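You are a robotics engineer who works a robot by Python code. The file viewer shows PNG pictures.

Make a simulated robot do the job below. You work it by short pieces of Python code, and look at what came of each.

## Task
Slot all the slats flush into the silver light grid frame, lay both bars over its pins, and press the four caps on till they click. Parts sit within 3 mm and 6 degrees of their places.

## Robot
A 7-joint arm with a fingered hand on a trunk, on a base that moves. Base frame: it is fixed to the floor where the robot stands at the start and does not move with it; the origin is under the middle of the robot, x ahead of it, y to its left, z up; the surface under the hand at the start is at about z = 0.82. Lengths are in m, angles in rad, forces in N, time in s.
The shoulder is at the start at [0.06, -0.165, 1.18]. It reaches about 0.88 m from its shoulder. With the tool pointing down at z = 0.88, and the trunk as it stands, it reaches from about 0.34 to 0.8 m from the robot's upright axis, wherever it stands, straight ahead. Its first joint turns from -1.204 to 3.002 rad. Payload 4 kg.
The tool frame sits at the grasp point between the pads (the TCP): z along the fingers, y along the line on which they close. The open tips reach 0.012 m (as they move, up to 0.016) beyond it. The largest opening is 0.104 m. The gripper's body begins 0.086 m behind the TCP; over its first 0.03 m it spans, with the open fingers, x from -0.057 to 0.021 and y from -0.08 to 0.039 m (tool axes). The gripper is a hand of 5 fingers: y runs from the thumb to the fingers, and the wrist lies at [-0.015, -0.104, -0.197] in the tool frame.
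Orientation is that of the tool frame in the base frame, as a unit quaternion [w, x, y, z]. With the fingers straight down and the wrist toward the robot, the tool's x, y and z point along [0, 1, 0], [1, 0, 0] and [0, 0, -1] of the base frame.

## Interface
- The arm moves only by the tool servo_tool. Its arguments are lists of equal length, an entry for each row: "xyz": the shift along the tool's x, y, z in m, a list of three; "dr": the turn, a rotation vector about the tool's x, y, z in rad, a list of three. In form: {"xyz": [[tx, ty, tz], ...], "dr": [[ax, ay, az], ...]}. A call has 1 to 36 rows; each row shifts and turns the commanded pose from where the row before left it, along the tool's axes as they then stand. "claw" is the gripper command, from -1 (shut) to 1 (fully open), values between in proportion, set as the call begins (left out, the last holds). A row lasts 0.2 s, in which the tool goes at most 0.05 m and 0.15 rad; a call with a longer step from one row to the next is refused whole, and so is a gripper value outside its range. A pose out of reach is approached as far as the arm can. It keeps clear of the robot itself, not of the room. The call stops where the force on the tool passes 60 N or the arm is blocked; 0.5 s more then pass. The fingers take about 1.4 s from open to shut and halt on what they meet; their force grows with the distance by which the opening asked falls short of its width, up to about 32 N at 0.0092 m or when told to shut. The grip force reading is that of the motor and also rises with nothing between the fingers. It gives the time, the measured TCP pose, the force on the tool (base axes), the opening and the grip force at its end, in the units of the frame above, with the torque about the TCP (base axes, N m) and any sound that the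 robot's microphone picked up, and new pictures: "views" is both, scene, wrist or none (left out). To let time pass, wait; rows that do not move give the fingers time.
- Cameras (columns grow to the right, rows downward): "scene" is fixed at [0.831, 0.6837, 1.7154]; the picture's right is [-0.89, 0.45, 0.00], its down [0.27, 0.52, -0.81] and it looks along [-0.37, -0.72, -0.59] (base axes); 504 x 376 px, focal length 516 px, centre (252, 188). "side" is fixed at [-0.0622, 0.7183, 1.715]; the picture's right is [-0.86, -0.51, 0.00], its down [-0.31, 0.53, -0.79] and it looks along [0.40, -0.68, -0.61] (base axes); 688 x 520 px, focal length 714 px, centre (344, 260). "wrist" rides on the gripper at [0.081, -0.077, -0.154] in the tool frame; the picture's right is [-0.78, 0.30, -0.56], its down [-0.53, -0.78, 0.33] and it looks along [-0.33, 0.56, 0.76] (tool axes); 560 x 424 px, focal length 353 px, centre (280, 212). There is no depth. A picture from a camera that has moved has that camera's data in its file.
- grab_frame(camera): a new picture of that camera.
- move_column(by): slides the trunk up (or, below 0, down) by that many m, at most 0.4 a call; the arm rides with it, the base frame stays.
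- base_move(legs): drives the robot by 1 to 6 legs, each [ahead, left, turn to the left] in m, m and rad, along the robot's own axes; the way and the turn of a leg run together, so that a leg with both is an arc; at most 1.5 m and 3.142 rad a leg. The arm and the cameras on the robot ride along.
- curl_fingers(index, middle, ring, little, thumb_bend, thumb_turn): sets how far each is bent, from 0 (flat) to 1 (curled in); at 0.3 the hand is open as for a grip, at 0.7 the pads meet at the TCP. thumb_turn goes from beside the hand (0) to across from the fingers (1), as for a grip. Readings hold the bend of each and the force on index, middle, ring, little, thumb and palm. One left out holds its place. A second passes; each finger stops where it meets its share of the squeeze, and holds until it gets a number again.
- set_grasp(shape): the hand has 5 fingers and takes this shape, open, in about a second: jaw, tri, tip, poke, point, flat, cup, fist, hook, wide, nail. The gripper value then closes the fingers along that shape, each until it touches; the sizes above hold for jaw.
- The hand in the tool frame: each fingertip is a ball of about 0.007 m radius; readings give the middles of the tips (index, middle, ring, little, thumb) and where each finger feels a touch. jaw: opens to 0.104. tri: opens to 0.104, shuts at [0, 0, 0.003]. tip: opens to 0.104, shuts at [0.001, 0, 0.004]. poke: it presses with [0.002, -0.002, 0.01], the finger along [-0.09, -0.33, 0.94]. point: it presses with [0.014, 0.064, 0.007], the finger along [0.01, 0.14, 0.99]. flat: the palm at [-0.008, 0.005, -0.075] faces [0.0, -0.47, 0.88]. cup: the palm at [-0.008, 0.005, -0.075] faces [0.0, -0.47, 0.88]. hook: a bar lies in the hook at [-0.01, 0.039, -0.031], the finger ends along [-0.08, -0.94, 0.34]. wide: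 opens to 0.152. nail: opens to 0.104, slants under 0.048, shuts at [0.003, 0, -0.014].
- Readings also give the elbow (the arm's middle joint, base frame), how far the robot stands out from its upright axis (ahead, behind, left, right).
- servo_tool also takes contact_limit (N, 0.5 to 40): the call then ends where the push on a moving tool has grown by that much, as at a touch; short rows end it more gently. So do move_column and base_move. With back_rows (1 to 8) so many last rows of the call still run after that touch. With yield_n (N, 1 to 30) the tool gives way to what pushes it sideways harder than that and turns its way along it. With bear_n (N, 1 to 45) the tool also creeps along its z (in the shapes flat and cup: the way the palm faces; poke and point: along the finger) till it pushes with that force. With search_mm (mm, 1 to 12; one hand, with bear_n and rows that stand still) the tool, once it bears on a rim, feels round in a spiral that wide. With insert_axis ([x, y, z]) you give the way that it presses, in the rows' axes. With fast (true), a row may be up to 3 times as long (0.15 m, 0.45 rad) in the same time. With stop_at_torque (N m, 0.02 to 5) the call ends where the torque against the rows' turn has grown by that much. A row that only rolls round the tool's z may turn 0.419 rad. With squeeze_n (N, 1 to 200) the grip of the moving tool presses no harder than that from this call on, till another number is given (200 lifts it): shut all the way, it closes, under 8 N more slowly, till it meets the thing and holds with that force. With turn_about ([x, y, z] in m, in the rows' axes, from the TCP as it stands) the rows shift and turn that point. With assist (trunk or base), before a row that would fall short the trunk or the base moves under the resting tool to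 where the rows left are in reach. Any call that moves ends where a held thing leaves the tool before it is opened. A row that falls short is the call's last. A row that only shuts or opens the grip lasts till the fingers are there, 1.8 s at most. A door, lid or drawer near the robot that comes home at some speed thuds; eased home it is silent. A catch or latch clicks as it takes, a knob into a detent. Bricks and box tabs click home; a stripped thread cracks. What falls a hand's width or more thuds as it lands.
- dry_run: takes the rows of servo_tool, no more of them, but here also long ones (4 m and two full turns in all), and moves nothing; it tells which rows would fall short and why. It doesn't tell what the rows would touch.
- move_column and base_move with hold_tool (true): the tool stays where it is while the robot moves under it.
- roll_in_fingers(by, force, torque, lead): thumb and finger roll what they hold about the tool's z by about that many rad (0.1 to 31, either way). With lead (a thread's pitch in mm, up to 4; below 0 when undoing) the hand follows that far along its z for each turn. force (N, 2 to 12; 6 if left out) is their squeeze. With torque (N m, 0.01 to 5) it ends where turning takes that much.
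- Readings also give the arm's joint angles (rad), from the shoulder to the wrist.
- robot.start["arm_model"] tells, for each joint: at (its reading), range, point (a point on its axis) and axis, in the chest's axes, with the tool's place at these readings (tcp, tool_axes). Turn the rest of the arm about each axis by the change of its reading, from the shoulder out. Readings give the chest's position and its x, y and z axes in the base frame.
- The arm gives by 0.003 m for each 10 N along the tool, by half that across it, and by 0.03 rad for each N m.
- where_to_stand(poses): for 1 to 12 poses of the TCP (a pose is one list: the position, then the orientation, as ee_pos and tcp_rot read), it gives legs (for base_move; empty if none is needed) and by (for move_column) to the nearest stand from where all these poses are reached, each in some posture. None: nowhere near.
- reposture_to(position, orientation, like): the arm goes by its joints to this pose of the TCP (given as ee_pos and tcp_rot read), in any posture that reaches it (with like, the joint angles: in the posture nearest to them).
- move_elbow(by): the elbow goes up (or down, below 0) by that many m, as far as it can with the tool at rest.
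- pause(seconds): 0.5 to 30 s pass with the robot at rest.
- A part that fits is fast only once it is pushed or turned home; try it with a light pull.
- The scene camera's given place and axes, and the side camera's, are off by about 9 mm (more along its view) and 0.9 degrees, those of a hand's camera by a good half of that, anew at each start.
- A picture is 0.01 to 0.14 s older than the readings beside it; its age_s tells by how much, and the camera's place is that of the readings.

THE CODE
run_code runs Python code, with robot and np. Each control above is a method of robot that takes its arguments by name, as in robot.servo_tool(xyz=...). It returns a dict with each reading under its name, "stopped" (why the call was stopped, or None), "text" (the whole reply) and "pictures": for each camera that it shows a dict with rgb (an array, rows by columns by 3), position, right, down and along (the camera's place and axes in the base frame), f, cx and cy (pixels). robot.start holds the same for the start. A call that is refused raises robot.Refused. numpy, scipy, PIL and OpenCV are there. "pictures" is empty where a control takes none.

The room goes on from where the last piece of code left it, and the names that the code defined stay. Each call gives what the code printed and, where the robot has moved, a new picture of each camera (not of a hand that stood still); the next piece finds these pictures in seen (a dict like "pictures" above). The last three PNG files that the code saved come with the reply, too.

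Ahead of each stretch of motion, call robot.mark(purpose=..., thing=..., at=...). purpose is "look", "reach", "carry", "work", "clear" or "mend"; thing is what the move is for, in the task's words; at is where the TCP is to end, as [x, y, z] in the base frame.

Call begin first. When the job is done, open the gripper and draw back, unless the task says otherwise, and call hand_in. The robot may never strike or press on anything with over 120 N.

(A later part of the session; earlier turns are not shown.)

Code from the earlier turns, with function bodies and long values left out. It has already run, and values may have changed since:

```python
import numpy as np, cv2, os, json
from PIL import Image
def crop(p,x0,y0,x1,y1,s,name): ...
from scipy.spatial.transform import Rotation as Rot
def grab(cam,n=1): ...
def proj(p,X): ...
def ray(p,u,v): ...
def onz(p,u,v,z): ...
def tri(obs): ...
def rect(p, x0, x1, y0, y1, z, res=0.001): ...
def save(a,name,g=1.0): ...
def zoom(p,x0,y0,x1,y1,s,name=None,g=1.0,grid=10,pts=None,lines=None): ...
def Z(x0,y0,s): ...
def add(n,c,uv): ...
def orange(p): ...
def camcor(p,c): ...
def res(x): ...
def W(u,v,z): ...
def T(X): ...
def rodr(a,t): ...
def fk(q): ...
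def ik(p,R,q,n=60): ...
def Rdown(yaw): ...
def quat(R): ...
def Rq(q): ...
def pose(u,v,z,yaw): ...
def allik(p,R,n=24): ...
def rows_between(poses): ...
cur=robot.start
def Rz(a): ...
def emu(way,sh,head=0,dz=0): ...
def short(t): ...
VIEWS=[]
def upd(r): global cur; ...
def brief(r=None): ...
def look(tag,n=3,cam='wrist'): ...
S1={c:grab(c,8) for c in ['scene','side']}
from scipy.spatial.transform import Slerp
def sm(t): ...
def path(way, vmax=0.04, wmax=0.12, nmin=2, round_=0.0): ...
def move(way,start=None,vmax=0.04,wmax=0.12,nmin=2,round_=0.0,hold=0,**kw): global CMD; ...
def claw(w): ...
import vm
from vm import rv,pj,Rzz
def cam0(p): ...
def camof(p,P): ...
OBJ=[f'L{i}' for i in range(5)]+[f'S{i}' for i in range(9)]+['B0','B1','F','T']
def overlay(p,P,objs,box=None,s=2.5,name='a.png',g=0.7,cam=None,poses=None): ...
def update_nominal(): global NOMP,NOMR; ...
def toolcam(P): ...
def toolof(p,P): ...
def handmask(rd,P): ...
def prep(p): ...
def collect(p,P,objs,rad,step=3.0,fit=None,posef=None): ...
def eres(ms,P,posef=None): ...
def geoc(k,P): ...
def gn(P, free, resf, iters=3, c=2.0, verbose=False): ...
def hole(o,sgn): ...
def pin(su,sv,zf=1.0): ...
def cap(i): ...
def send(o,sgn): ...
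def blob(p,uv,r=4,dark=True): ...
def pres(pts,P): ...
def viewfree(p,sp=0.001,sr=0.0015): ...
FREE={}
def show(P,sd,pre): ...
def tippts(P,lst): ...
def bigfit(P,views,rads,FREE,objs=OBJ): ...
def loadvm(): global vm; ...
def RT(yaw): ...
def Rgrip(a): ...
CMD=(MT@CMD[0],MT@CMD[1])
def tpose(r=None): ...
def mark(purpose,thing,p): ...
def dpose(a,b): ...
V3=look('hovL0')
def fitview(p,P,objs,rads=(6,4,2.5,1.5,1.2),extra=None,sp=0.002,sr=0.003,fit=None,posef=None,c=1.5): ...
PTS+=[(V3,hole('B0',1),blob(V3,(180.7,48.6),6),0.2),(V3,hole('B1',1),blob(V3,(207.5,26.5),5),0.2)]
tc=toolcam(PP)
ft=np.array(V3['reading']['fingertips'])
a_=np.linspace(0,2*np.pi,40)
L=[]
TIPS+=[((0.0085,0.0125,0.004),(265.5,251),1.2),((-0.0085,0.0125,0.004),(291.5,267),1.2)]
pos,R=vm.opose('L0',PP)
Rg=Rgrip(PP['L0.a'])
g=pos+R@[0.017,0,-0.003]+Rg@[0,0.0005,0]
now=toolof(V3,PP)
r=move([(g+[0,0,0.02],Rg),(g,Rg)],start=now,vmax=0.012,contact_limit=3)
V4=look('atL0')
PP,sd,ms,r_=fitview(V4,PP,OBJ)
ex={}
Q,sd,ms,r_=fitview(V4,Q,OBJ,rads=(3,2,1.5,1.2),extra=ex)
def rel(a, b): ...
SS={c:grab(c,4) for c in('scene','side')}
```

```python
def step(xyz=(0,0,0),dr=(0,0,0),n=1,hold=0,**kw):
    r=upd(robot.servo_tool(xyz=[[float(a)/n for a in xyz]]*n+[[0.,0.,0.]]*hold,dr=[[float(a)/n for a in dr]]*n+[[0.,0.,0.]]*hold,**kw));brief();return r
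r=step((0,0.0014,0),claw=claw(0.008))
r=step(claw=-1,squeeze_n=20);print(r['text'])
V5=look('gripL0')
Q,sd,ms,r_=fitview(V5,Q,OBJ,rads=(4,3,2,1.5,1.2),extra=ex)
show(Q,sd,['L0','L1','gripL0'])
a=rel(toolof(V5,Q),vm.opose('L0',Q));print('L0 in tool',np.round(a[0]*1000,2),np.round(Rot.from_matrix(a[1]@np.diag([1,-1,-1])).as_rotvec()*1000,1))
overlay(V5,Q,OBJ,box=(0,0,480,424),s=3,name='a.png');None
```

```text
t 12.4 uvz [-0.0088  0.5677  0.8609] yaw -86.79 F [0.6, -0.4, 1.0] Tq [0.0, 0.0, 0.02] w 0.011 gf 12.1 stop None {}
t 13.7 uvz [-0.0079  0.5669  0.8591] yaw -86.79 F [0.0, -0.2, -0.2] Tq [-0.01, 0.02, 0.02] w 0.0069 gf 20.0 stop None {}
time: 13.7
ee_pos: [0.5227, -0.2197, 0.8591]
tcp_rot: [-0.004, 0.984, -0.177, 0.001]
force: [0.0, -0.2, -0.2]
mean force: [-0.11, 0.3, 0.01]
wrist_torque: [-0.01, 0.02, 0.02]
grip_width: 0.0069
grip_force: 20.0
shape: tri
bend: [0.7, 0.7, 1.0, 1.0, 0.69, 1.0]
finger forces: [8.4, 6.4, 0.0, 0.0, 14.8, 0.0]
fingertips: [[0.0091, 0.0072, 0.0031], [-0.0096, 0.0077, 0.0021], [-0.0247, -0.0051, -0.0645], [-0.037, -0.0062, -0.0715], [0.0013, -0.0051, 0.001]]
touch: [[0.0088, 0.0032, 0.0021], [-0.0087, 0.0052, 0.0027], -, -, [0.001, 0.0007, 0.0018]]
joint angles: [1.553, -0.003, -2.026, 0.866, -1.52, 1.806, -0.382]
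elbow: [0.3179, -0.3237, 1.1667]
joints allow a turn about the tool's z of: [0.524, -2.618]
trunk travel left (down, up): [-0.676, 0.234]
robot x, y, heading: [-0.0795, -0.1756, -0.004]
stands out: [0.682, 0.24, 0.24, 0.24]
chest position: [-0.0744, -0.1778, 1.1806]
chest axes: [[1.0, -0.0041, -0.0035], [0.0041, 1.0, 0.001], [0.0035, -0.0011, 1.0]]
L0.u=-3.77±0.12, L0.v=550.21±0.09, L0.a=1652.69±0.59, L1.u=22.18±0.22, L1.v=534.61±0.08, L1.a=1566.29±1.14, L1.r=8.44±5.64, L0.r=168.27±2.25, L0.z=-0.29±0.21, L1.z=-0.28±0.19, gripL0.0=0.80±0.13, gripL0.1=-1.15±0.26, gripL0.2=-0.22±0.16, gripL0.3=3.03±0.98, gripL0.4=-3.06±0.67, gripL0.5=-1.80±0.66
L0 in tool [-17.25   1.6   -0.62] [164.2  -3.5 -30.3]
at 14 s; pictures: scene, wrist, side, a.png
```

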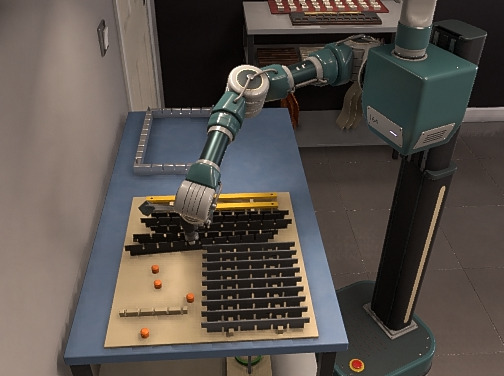

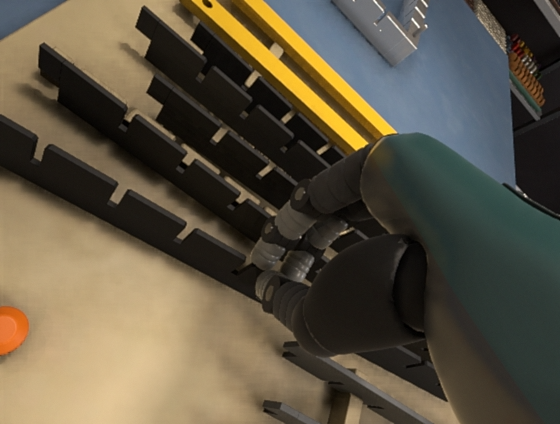

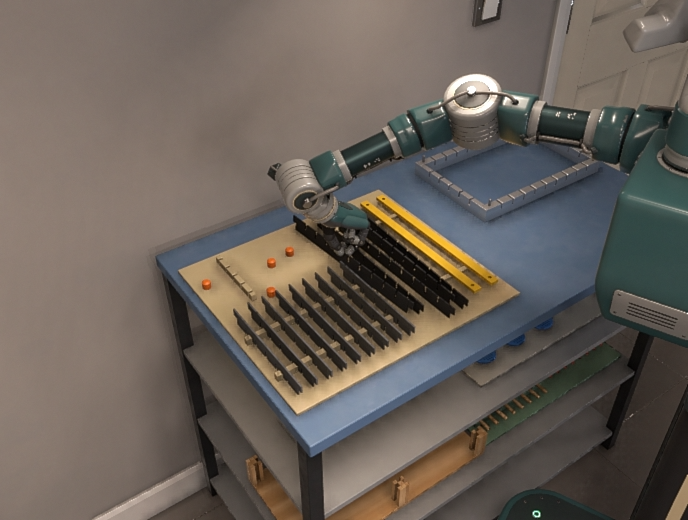

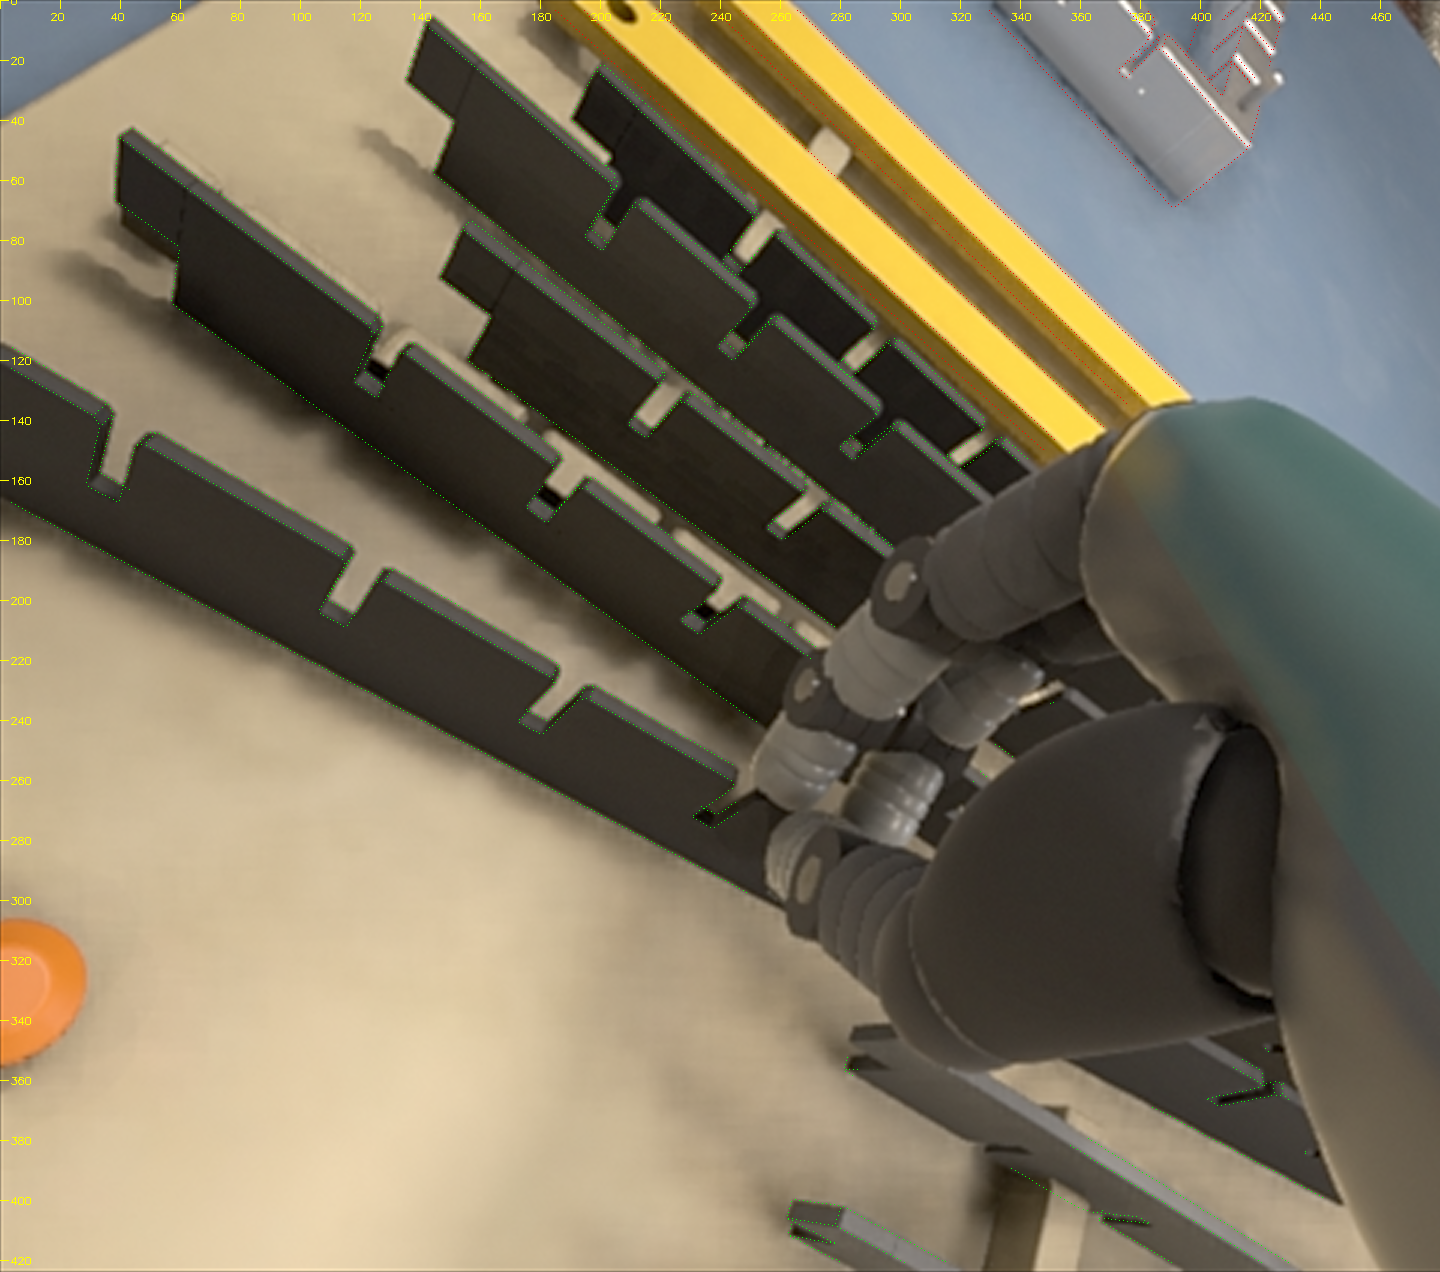

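```python
for k in('L1.u','L1.v','L1.a'): PP[k]=Q[k]
for j in range(6): PP[f'gripL0.{j}']=Q[f'gripL0.{j}'];PP[f'atL0.{j}']=Q[f'atL0.{j}']
FLIP=np.diag([1.,-1,-1])
def hpose(P,tag):
    x=[P[f'{tag}.h{j}'] for j in range(6)];return np.array(x[:3]),rv([0,0,x[5]])@rv([0,x[4],0])@rv([x[3],0,0])@FLIP
def seth(P,tag,a):
    e=Rot.from_matrix(a[1]@FLIP).as_euler('xyz')
    for j,x in enumerate(np.r_[a[0],e]): P[f'{tag}.h{j}']=float(x)
def comp(a,b): return a[0]+a[1]@b[0],a[1]@b[1]
def inv(a): return -a[1].T@a[0],a[1].T
def posef(o,p,P):
    if p.get('held')==o: return comp(toolof(p if p['cam']=='wrist' else p['wv'],P),hpose(P,p['htag']))
    return vm.opose(o,P)
def hfree(P,tag,sp=0.004,sr=0.1): return {f'{tag}.h{j}':(P[f'{tag}.h{j}'],sp if j<3 else sr) for j in range(6)}
def hshow(P,sd,tag): print(tag,'in hand:',' '.join(f"{n}={P[f'{tag}.h{j}']*1000:.2f}±{sd.get(f'{tag}.h{j}',0)*1000:.2f}" for j,n in enumerate(['x','y','z','roll','pitch','yaw'])))
H=a
def lookheld(tag,o,H,rads=(5,3,2,1.5,1.2),objs=None,n=3):
    global PP
    p=look(tag,n);p['held']=o;p['htag']=tag;seth(PP,tag,H)
    PP,sd,ms,r_=fitview(p,PP,objs or OBJ,rads=rads,extra=hfree(PP,tag),posef=posef)
    hshow(PP,sd,tag);show(PP,sd,[f'{tag}.{j}' for j in range(6)]);print('vis-cmd',dpose(toolof(p,PP),CMD),'n',{q['o']:len(q['E']) for q in ms},'med',np.round(np.median(np.abs(r_)),2))
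    return p,hpose(PP,tag)
def ov(p,**kw):
    objs=kw.pop('objs',OBJ);overlay(p,PP,objs,poses={o:posef(o,p,PP) for o in objs},**kw)
now=toolof(V5,PP)
fp=vm.opose('F',PP);mark('carry','first long slat',fp[0]+fp[1]@[-0.017,-0.068,0])
r=move([(now[0]+[0,0,0.05],now[1])],start=now,vmax=0.015)
print(r['finger forces'],r['fingertips'],r['touch'])
V6,H=lookheld('liftL0','L0',H)
ov(V6,name='a.png')
```

```text
t 15.2 uvz [-0.0061  0.5664  0.9113] yaw -86.79 F [-0.4, 1.0, -0.3] Tq [-0.01, -0.03, -0.01] w 0.0068 gf 20.1 stop None {}
[8.5, 6.4, 0.0, 0.0, 14.8, 0.0] [[0.0091, 0.0072, 0.0031], [-0.0096, 0.0077, 0.0021], [-0.0253, -0.005, -0.0658], [-0.0367, -0.005, -0.0695], [0.0013, -0.0051, 0.001]] [[0.009, 0.0033, 0.0011], [-0.0093, 0.0035, 0.0022], None, None, [0.0015, 0.0001, 0.0014]]
liftL0 in hand: x=-12.73±0.78 y=4.09±0.39 z=1.43±0.51 roll=237.41±10.08 pitch=-73.44±12.72 yaw=-2.94±5.01
liftL0.0=0.94±0.10, liftL0.1=-1.33±0.24, liftL0.2=-0.41±0.16, liftL0.3=0.57±0.82, liftL0.4=-0.41±0.56, liftL0.5=-2.11±0.42
vis-cmd (array([ 0.58, -0.82,  0.61]), array([0.4, 2.1, 0.9])) n {'L0': 130, 'L1': 93, 'L2': 120, 'L3': 116, 'L4': 32, 'S7': 18, 'S8': 53, 'B0': 139, 'B1': 138, 'F': 74, 'T': 59} med 0.14
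at 15 s; pictures: scene, wrist, side, a.png
```

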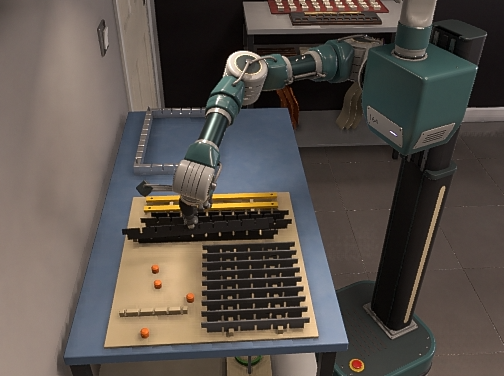

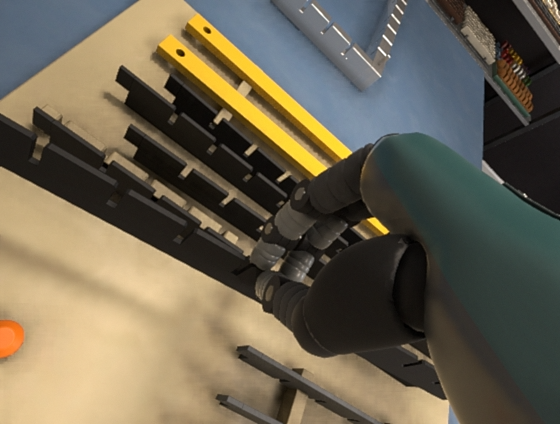

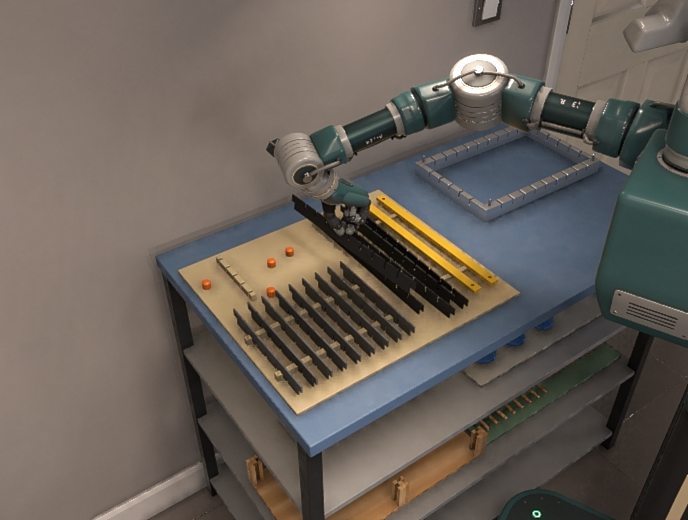

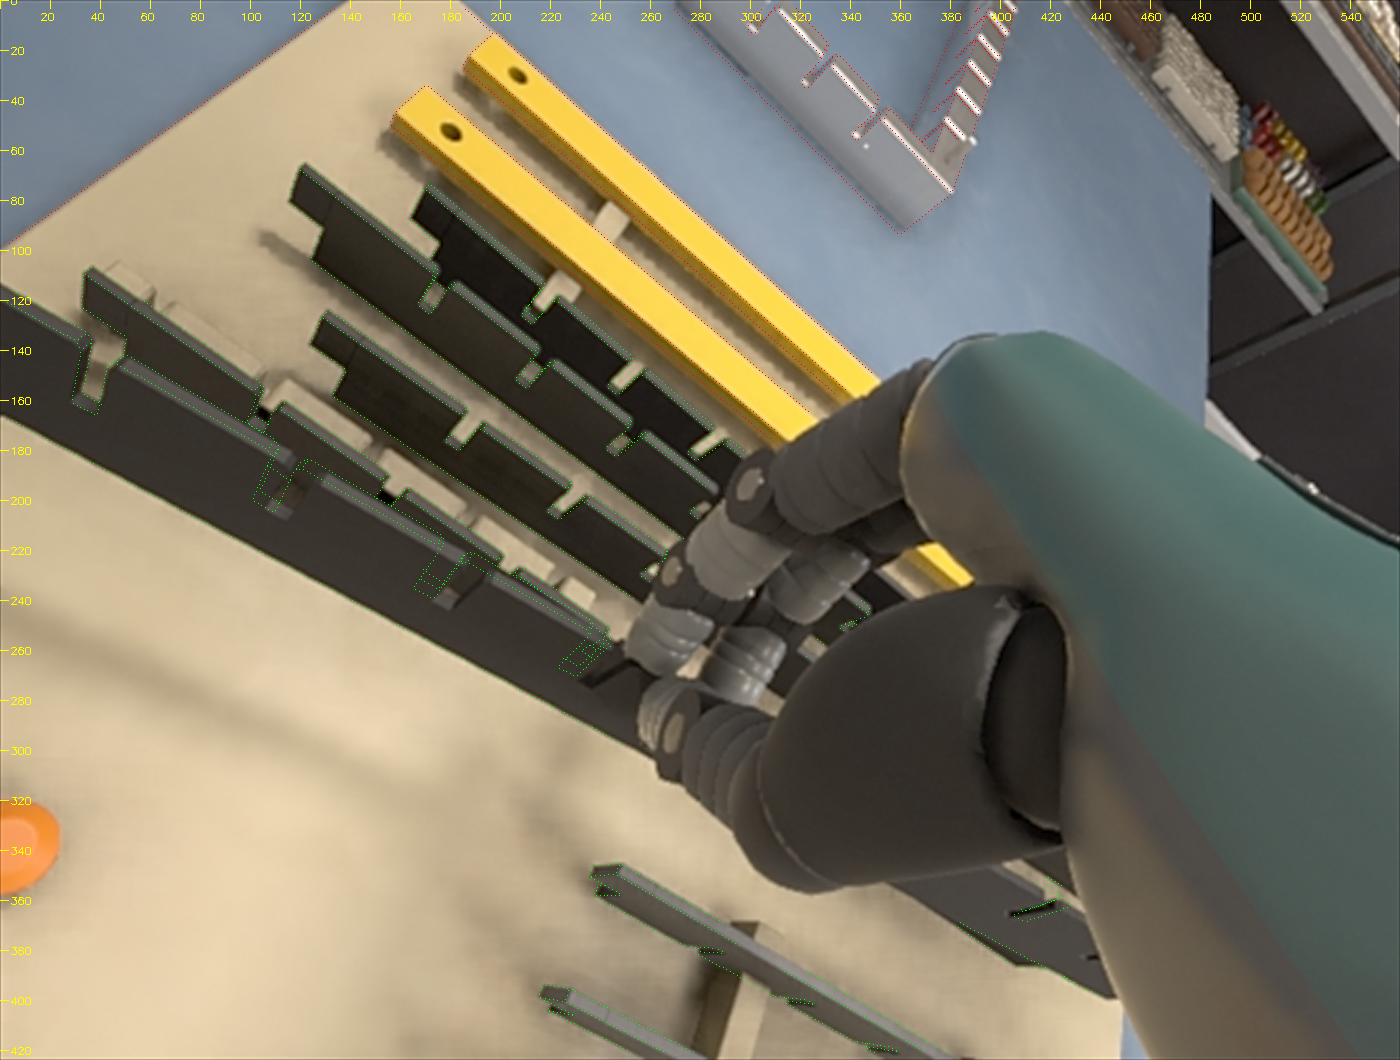

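```python
H=a
def slot_pose(kind,k,dz=0,P=None):
    P=P or PP;f=vm.opose('F',P)
    if kind=='L': return comp(f,(np.array([0,k*P['pitch'],dz]),Rzz(np.pi)))
    if kind=='S': return comp(f,(np.array([k*P['pitch'],0,dz]),Rzz(np.pi/2)))
def preview(tool,o,H,objs,name):
    tc=toolcam(PP);c=(tool[0]+tool[1]@tc[0],tool[1]@tc[1])+tc[2:]
    p=dict(rgb=np.where(handmask(cur,PP)[...,None],90,20)*np.ones(3),mask=handmask(cur,PP))
    return overlay(p,PP,objs,cam=c,poses={o:comp(tool,H)},s=1.3,name=name)
ims=[preview(comp(slot_pose('L',k,dz),inv(H)),'L0',H,['F','L0'],None) for k,dz in[(-2,0.12),(-2,0.04),(2,0.04),(0,0.02)]]
Image.fromarray(np.vstack([np.hstack(ims[:2]),np.hstack(ims[2:])])).save('a.png')
def dry(way,start=None):
    xyz,dr=rows_between([start or CMD]+way);return short(robot.dry_run(xyz=xyz,dr=dr)['text'])
print(dry([comp(slot_pose('L',-2,dz),inv(H)) for dz in(0.07,0.0)]))
print(dry([comp(slot_pose('L',2,dz),inv(H)) for dz in(0.07,0.0)]))
```

```text
every row is in reach
every row is in reach
at 15 s; pictures: scene, wrist, side, a.png
```

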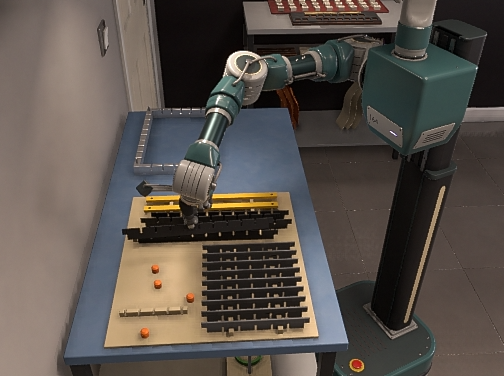

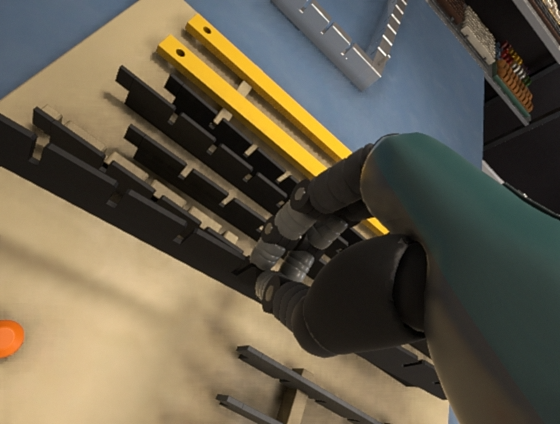

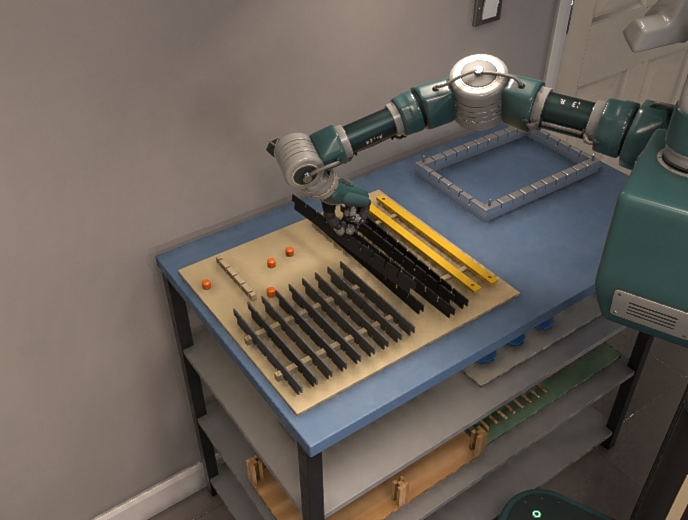

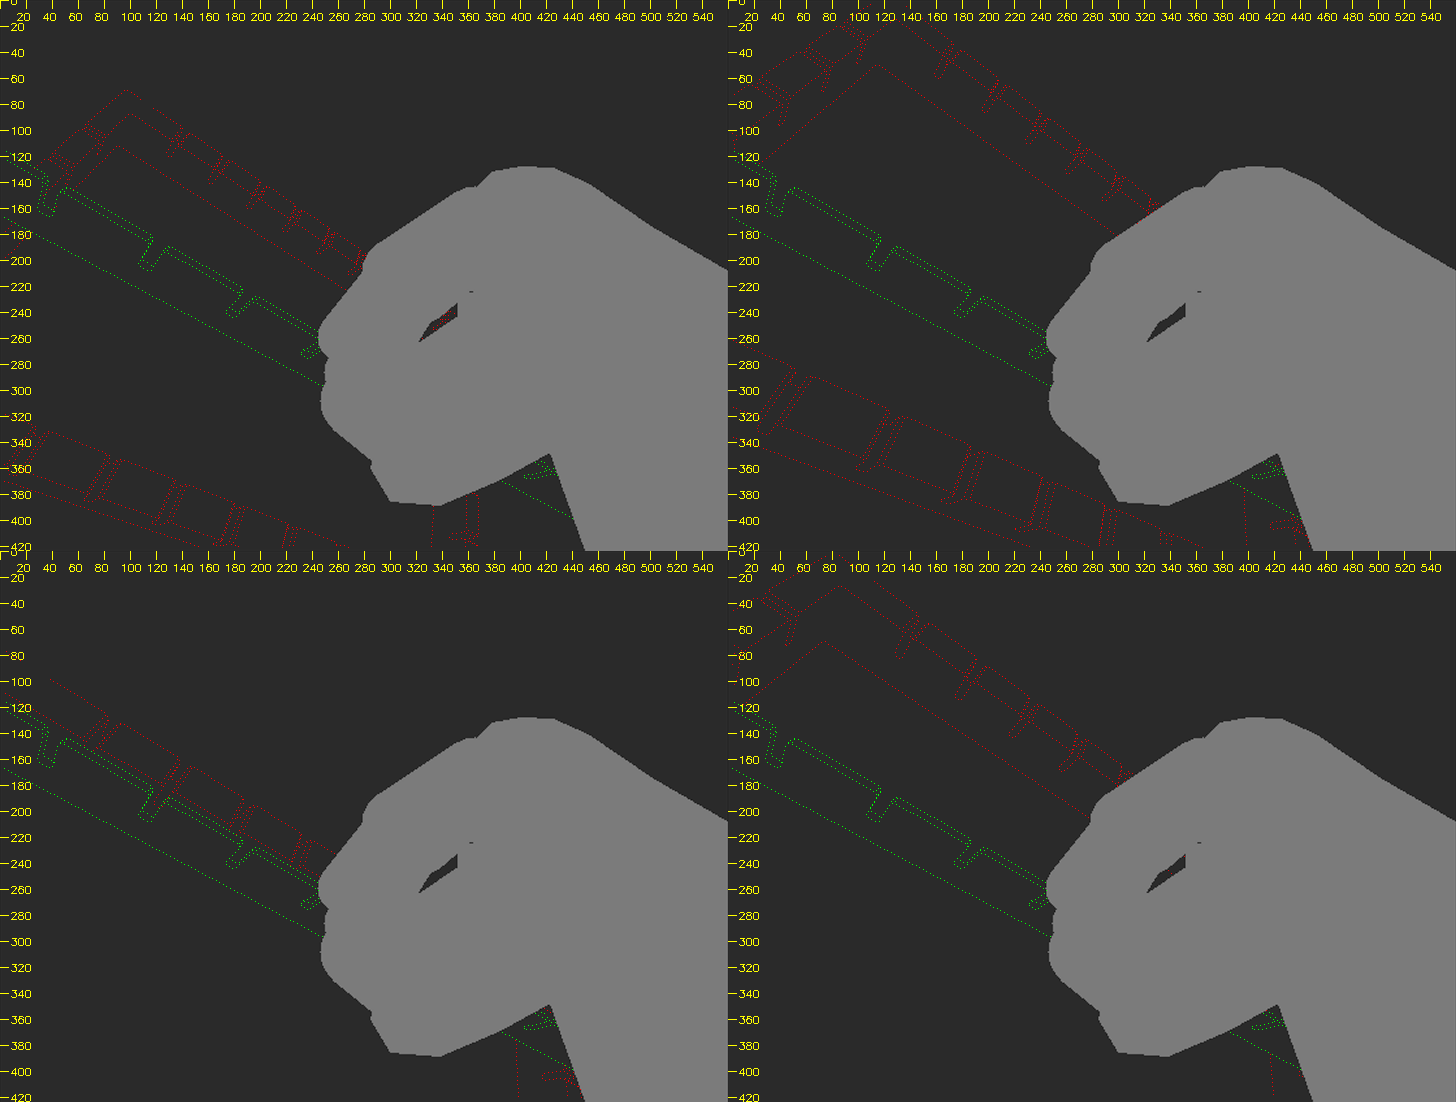

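```python
now=toolof(V6,PP);tg=comp(slot_pose('L',-2,0.075),inv(H))
mid=((now[0]+tg[0])/2+[0,-0.01,0.02],Slerp([0,1],Rot.from_matrix([now[1],tg[1]]))(0.5).as_matrix())
r=move([mid,tg],start=now,round_=3);print(r['joint angles'],r['finger forces'],r['touch'])
V7=look('hovF0');V7['held']='L0';V7['htag']='hovF0';seth(PP,'hovF0',H)
SS={c:grab(c,4) for c in('scene','side')}
print('cam-cmd',dpose(toolof(V7,PP),CMD))
ov(V7,name='a.png',g=0.8)
```

```text
t 17.8 uvz [0.312  0.56   0.9381] yaw -31.88 F [0.4, 0.3, -0.1] Tq [-0.04, 0.01, -0.02] w 0.0001 gf 15.1 stop stopped in row 11: the held thing left the tool; the commanded pose is now the measured one {}
Traceback (most recent call last):
  File "code27", line 4, in <module>
    r=move([mid,tg],start=now,round_=3);print(r['joint angles'],r['finger forces'],r['touch'])
                                                                                   ~^^^^^^^^^
KeyError: 'touch'
at 18 s; pictures: scene, wrist, side
```

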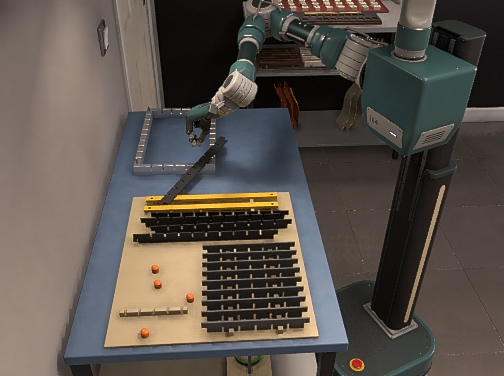

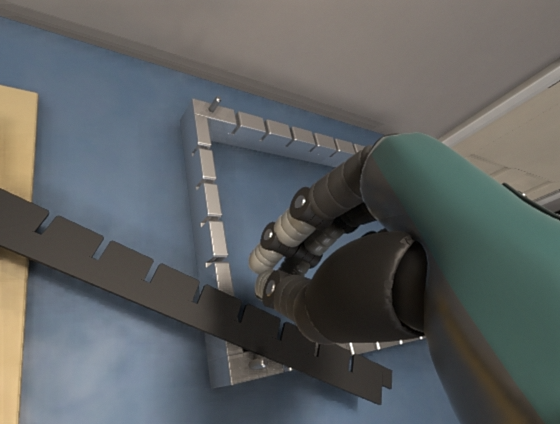

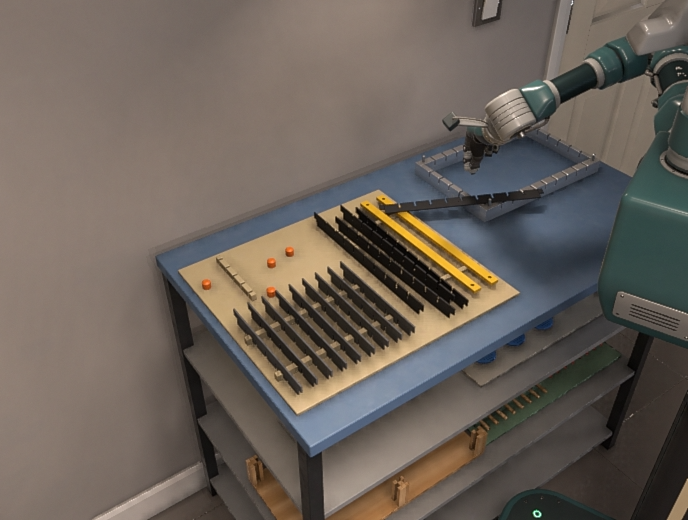

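```python
print(cur['text'])
V7=look('drop0',4);SS={c:grab(c,6) for c in('scene','side')}
for c in SS: SS[c]['cam']=c;SS[c]['tag']=c+'drop'
CMD=toolof(V7,PP)
O2=[o for o in OBJ if o!='L0']
zoom(V7,0,60,480,424,3,'a.png',0.6,grid=20)
overlay(SS['side'],PP,O2,box=(340,140,580,260),s=6,name='b.png')
overlay(SS['scene'],PP,O2,box=(125,110,290,225),s=8,name='c.png');None
```

```text
time: 17.8
ee_pos: [0.3883, -0.5101, 0.9381]
tcp_rot: [0.044, 0.953, 0.297, 0.032]
force: [0.4, 0.3, -0.1]
wrist_torque: [-0.04, 0.01, -0.02]
grip_width: 0.0001
grip_force: 15.1
shape: tri
bend: [0.69, 0.71, 0.95, 0.96, 0.7, 1.0]
finger forces: [0.0, 0.1, 0.0, 0.0, 0.0, 0.0]
fingertips: [[0.0087, 0.0043, 0.0053], [-0.008, 0.005, 0.0038], [-0.0245, -0.0076, -0.0558], [-0.0363, -0.008, -0.0618], [-0.0003, -0.0039, 0.0029]]
joint angles: [1.983, 1.234, -2.218, 2.231, -2.332, 1.567, -1.101]
elbow: [0.0976, -0.6551, 1.2123]
joints allow a turn about the tool's z of: [4.712, -1.222]
trunk travel left (down, up): [-0.673, 0.237]
robot x, y, heading: [-0.0794, -0.1754, -0.004]
stands out: [0.5, 0.24, 0.24, 0.557]
chest position: [-0.0728, -0.1778, 1.1775]
chest axes: [[1.0, -0.0028, -0.0045], [0.0028, 1.0, 0.0013], [0.0045, -0.0013, 1.0]]
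stopped in row 11: the held thing left the tool; the commanded pose is now the measured one
at 18 s; pictures: a.png, b.png, c.png
```

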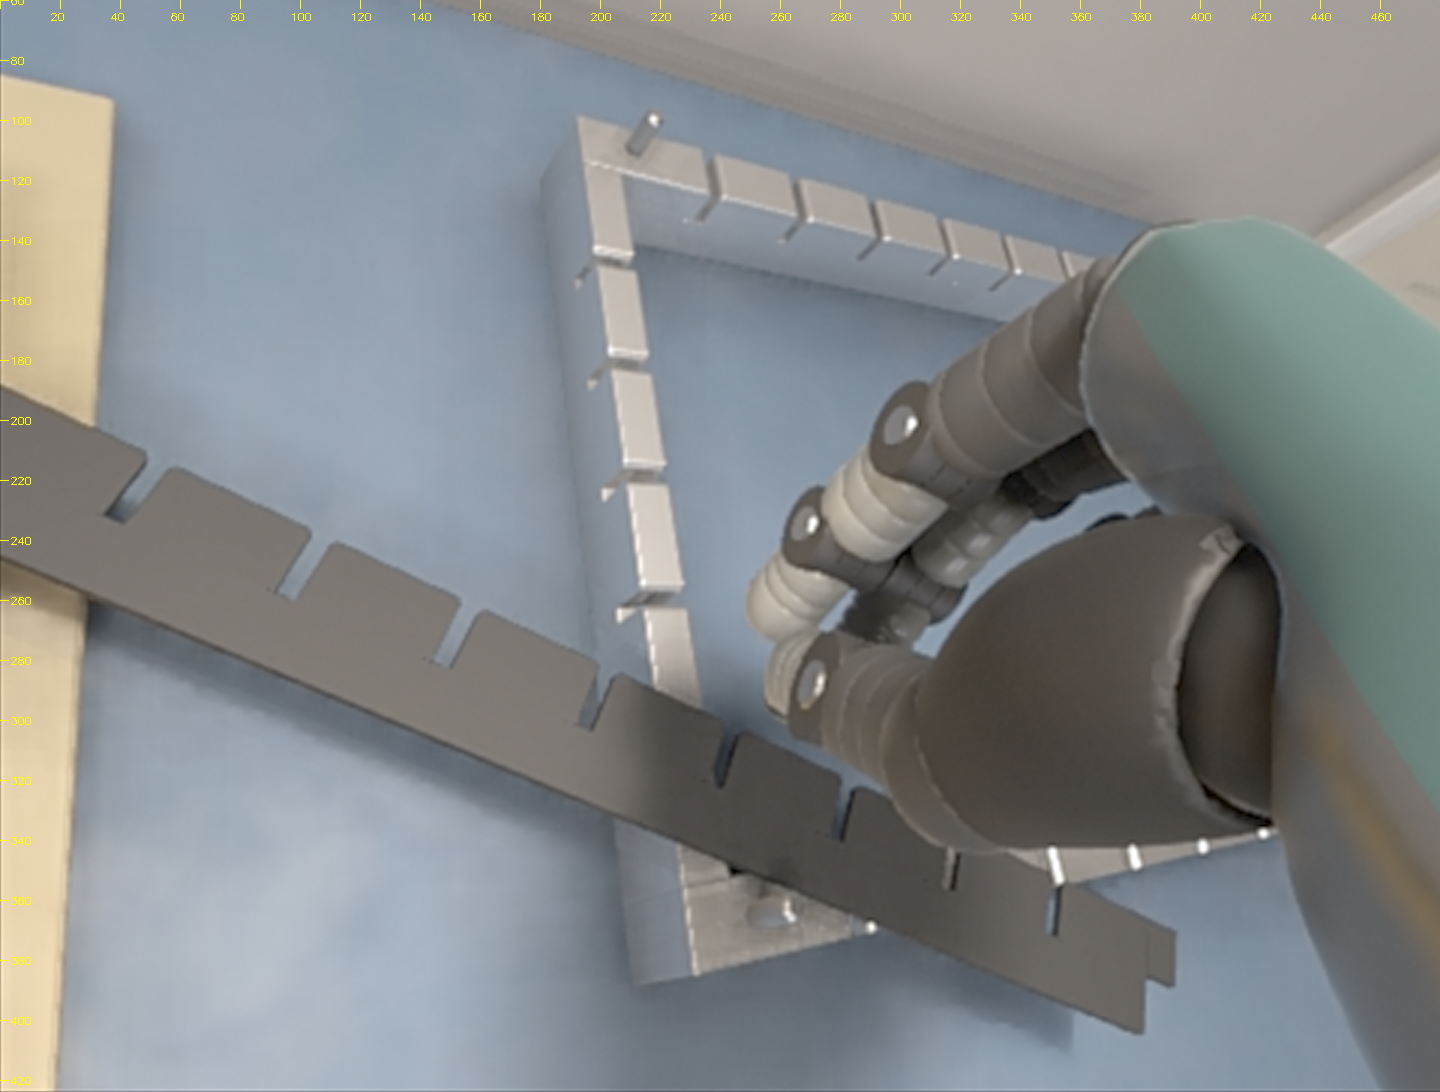

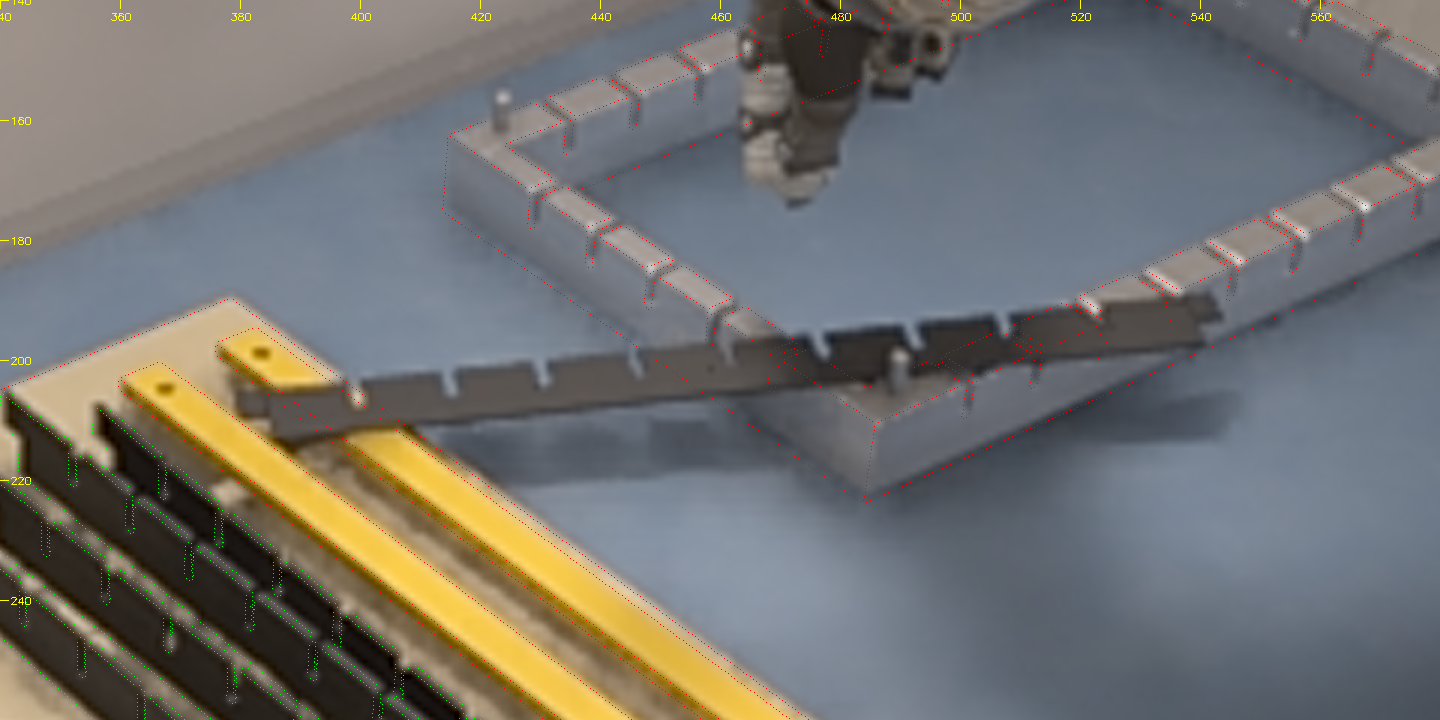

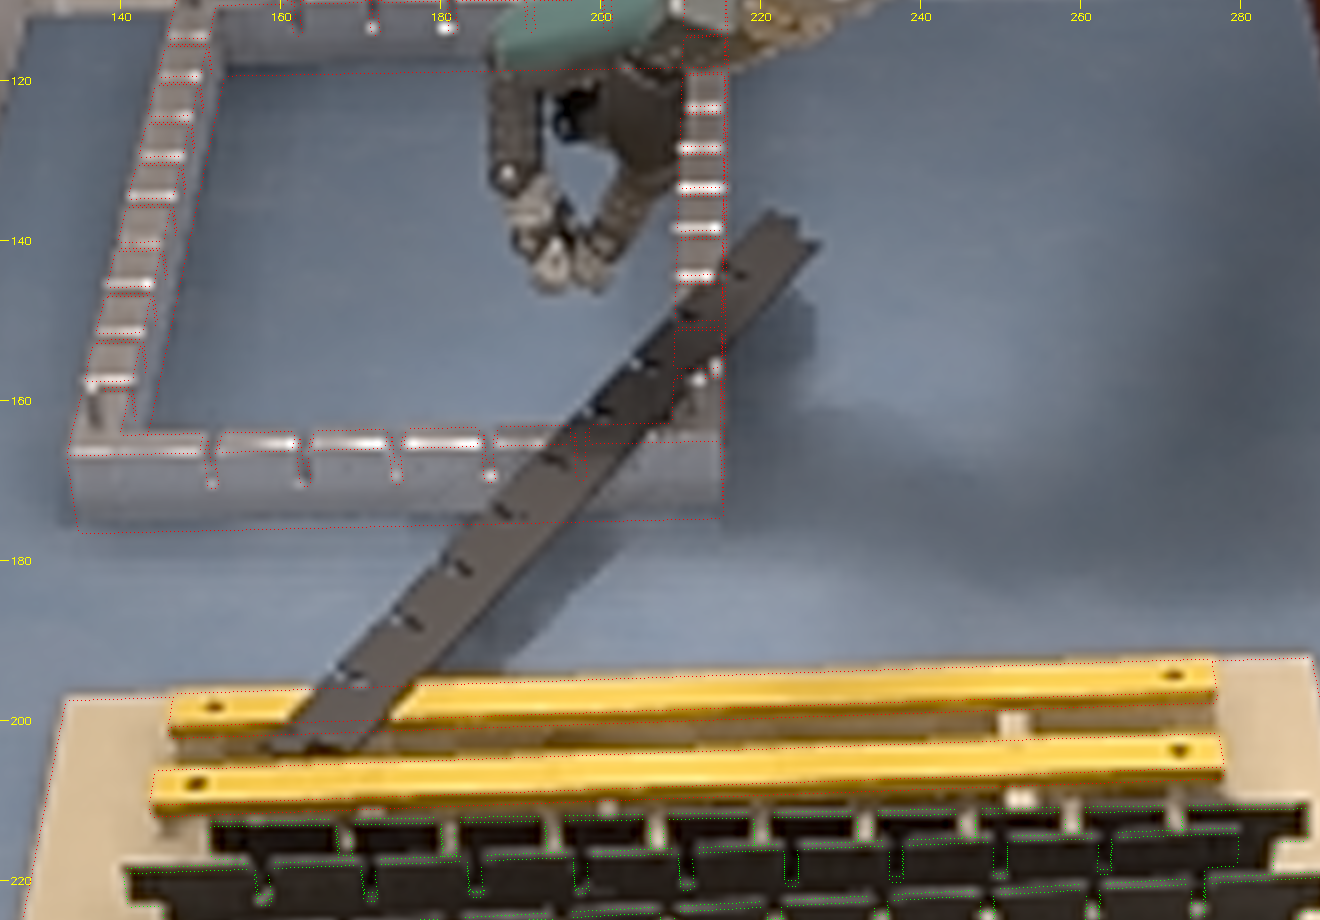

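```python
a1=zoom(V5,0,100,330,330,4,None,0.45,grid=20);a2=zoom(V6,0,100,330,330,4,None,0.45,grid=20)
Image.fromarray(np.vstack([a1,a2])).save('a.png')
Q=dict(PP)
# flat slat: local z toward the notched edge
def bp(p,uv,z):
    c=camof(p,PP);d=c[1]@[(uv[0]-c[3])/c[2],(uv[1]-c[4])/c[2],1];return c[0]+d*(z-c[0][2])/d[2]
D2=Z(340,140,6)
e1=bp(SS['side'],D2(237,392),0.848);e2=bp(SS['side'],D2(1212,293),0.866);print(e1,e2,np.linalg.norm(e1-e2))
m=(e1+e2)/2;Q.update({'L0.u':m[0],'L0.v':m[1],'L0.z':m[2]-Q['zs'],'L0.a':np.arctan2(*(e1-e2)[1::-1]),'L0.p':0.05,'L0.r':np.pi/2})
ex={'L0.u':(Q['L0.u'],0.01),'L0.v':(Q['L0.v'],0.01),'L0.z':(Q['L0.z'],0.01),'L0.a':(Q['L0.a'],0.05),'L0.p':(0.05,0.05),'L0.r':(np.pi/2,0.1)}
ex.update({k:(Q[k],s) for o in('B0','B1') for k,s in((o+'.u',0.003),(o+'.v',0.003),(o+'.a',0.01))})
ex.update(viewfree(V7,0.0015,0.002))
for rad in(8,6,4,2.5,1.5,1.2):
    ms=collect(V7,Q,OBJ,rad,fit=['L0','F','T','B1'])+sum([collect(SS[c],Q,OBJ,min(rad,2),fit=['L0','B0','B1']) for c in SS],[])
    Q,sd,r_=gn(Q,ex,lambda P:(lambda a:(a,len(a)))(eres(ms,P)*0.5),1,c=1.5*max(1,rad/2))
show(Q,sd,['L0','B0','B1','drop0']);show(PP,sd,['B0','B1'])
overlay(V7,Q,OBJ,box=(0,60,480,424),s=3,name='b.png');None
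```

```text
[0.16212106 0.66897824 0.848     ] [0.4764939  0.49380071 0.866     ] 0.3603351948037523
L0.u=314.35±0.11, L0.v=578.64±0.18, L0.a=2631.67±1.17, B0.u=143.50±0.24, B0.v=521.08±1.11, B0.a=1575.47±2.31, B1.u=186.25±0.28, B1.v=519.47±1.13, B1.a=1575.18±2.75, L0.z=0.74±0.25, L0.p=54.49±1.75, L0.r=1376.88±14.26, drop0.0=3.22±0.36, drop0.1=-2.74±0.37, drop0.2=2.29±0.27, drop0.3=0.44±1.19, drop0.4=-1.51±1.35, drop0.5=6.52±0.80
B0.u=143.27±0.24, B0.v=522.01±1.11, B0.a=1576.20±2.31, B1.u=185.76±0.28, B1.v=520.19±1.13, B1.a=1575.41±2.75
at 18 s; pictures: a.png, b.png
```

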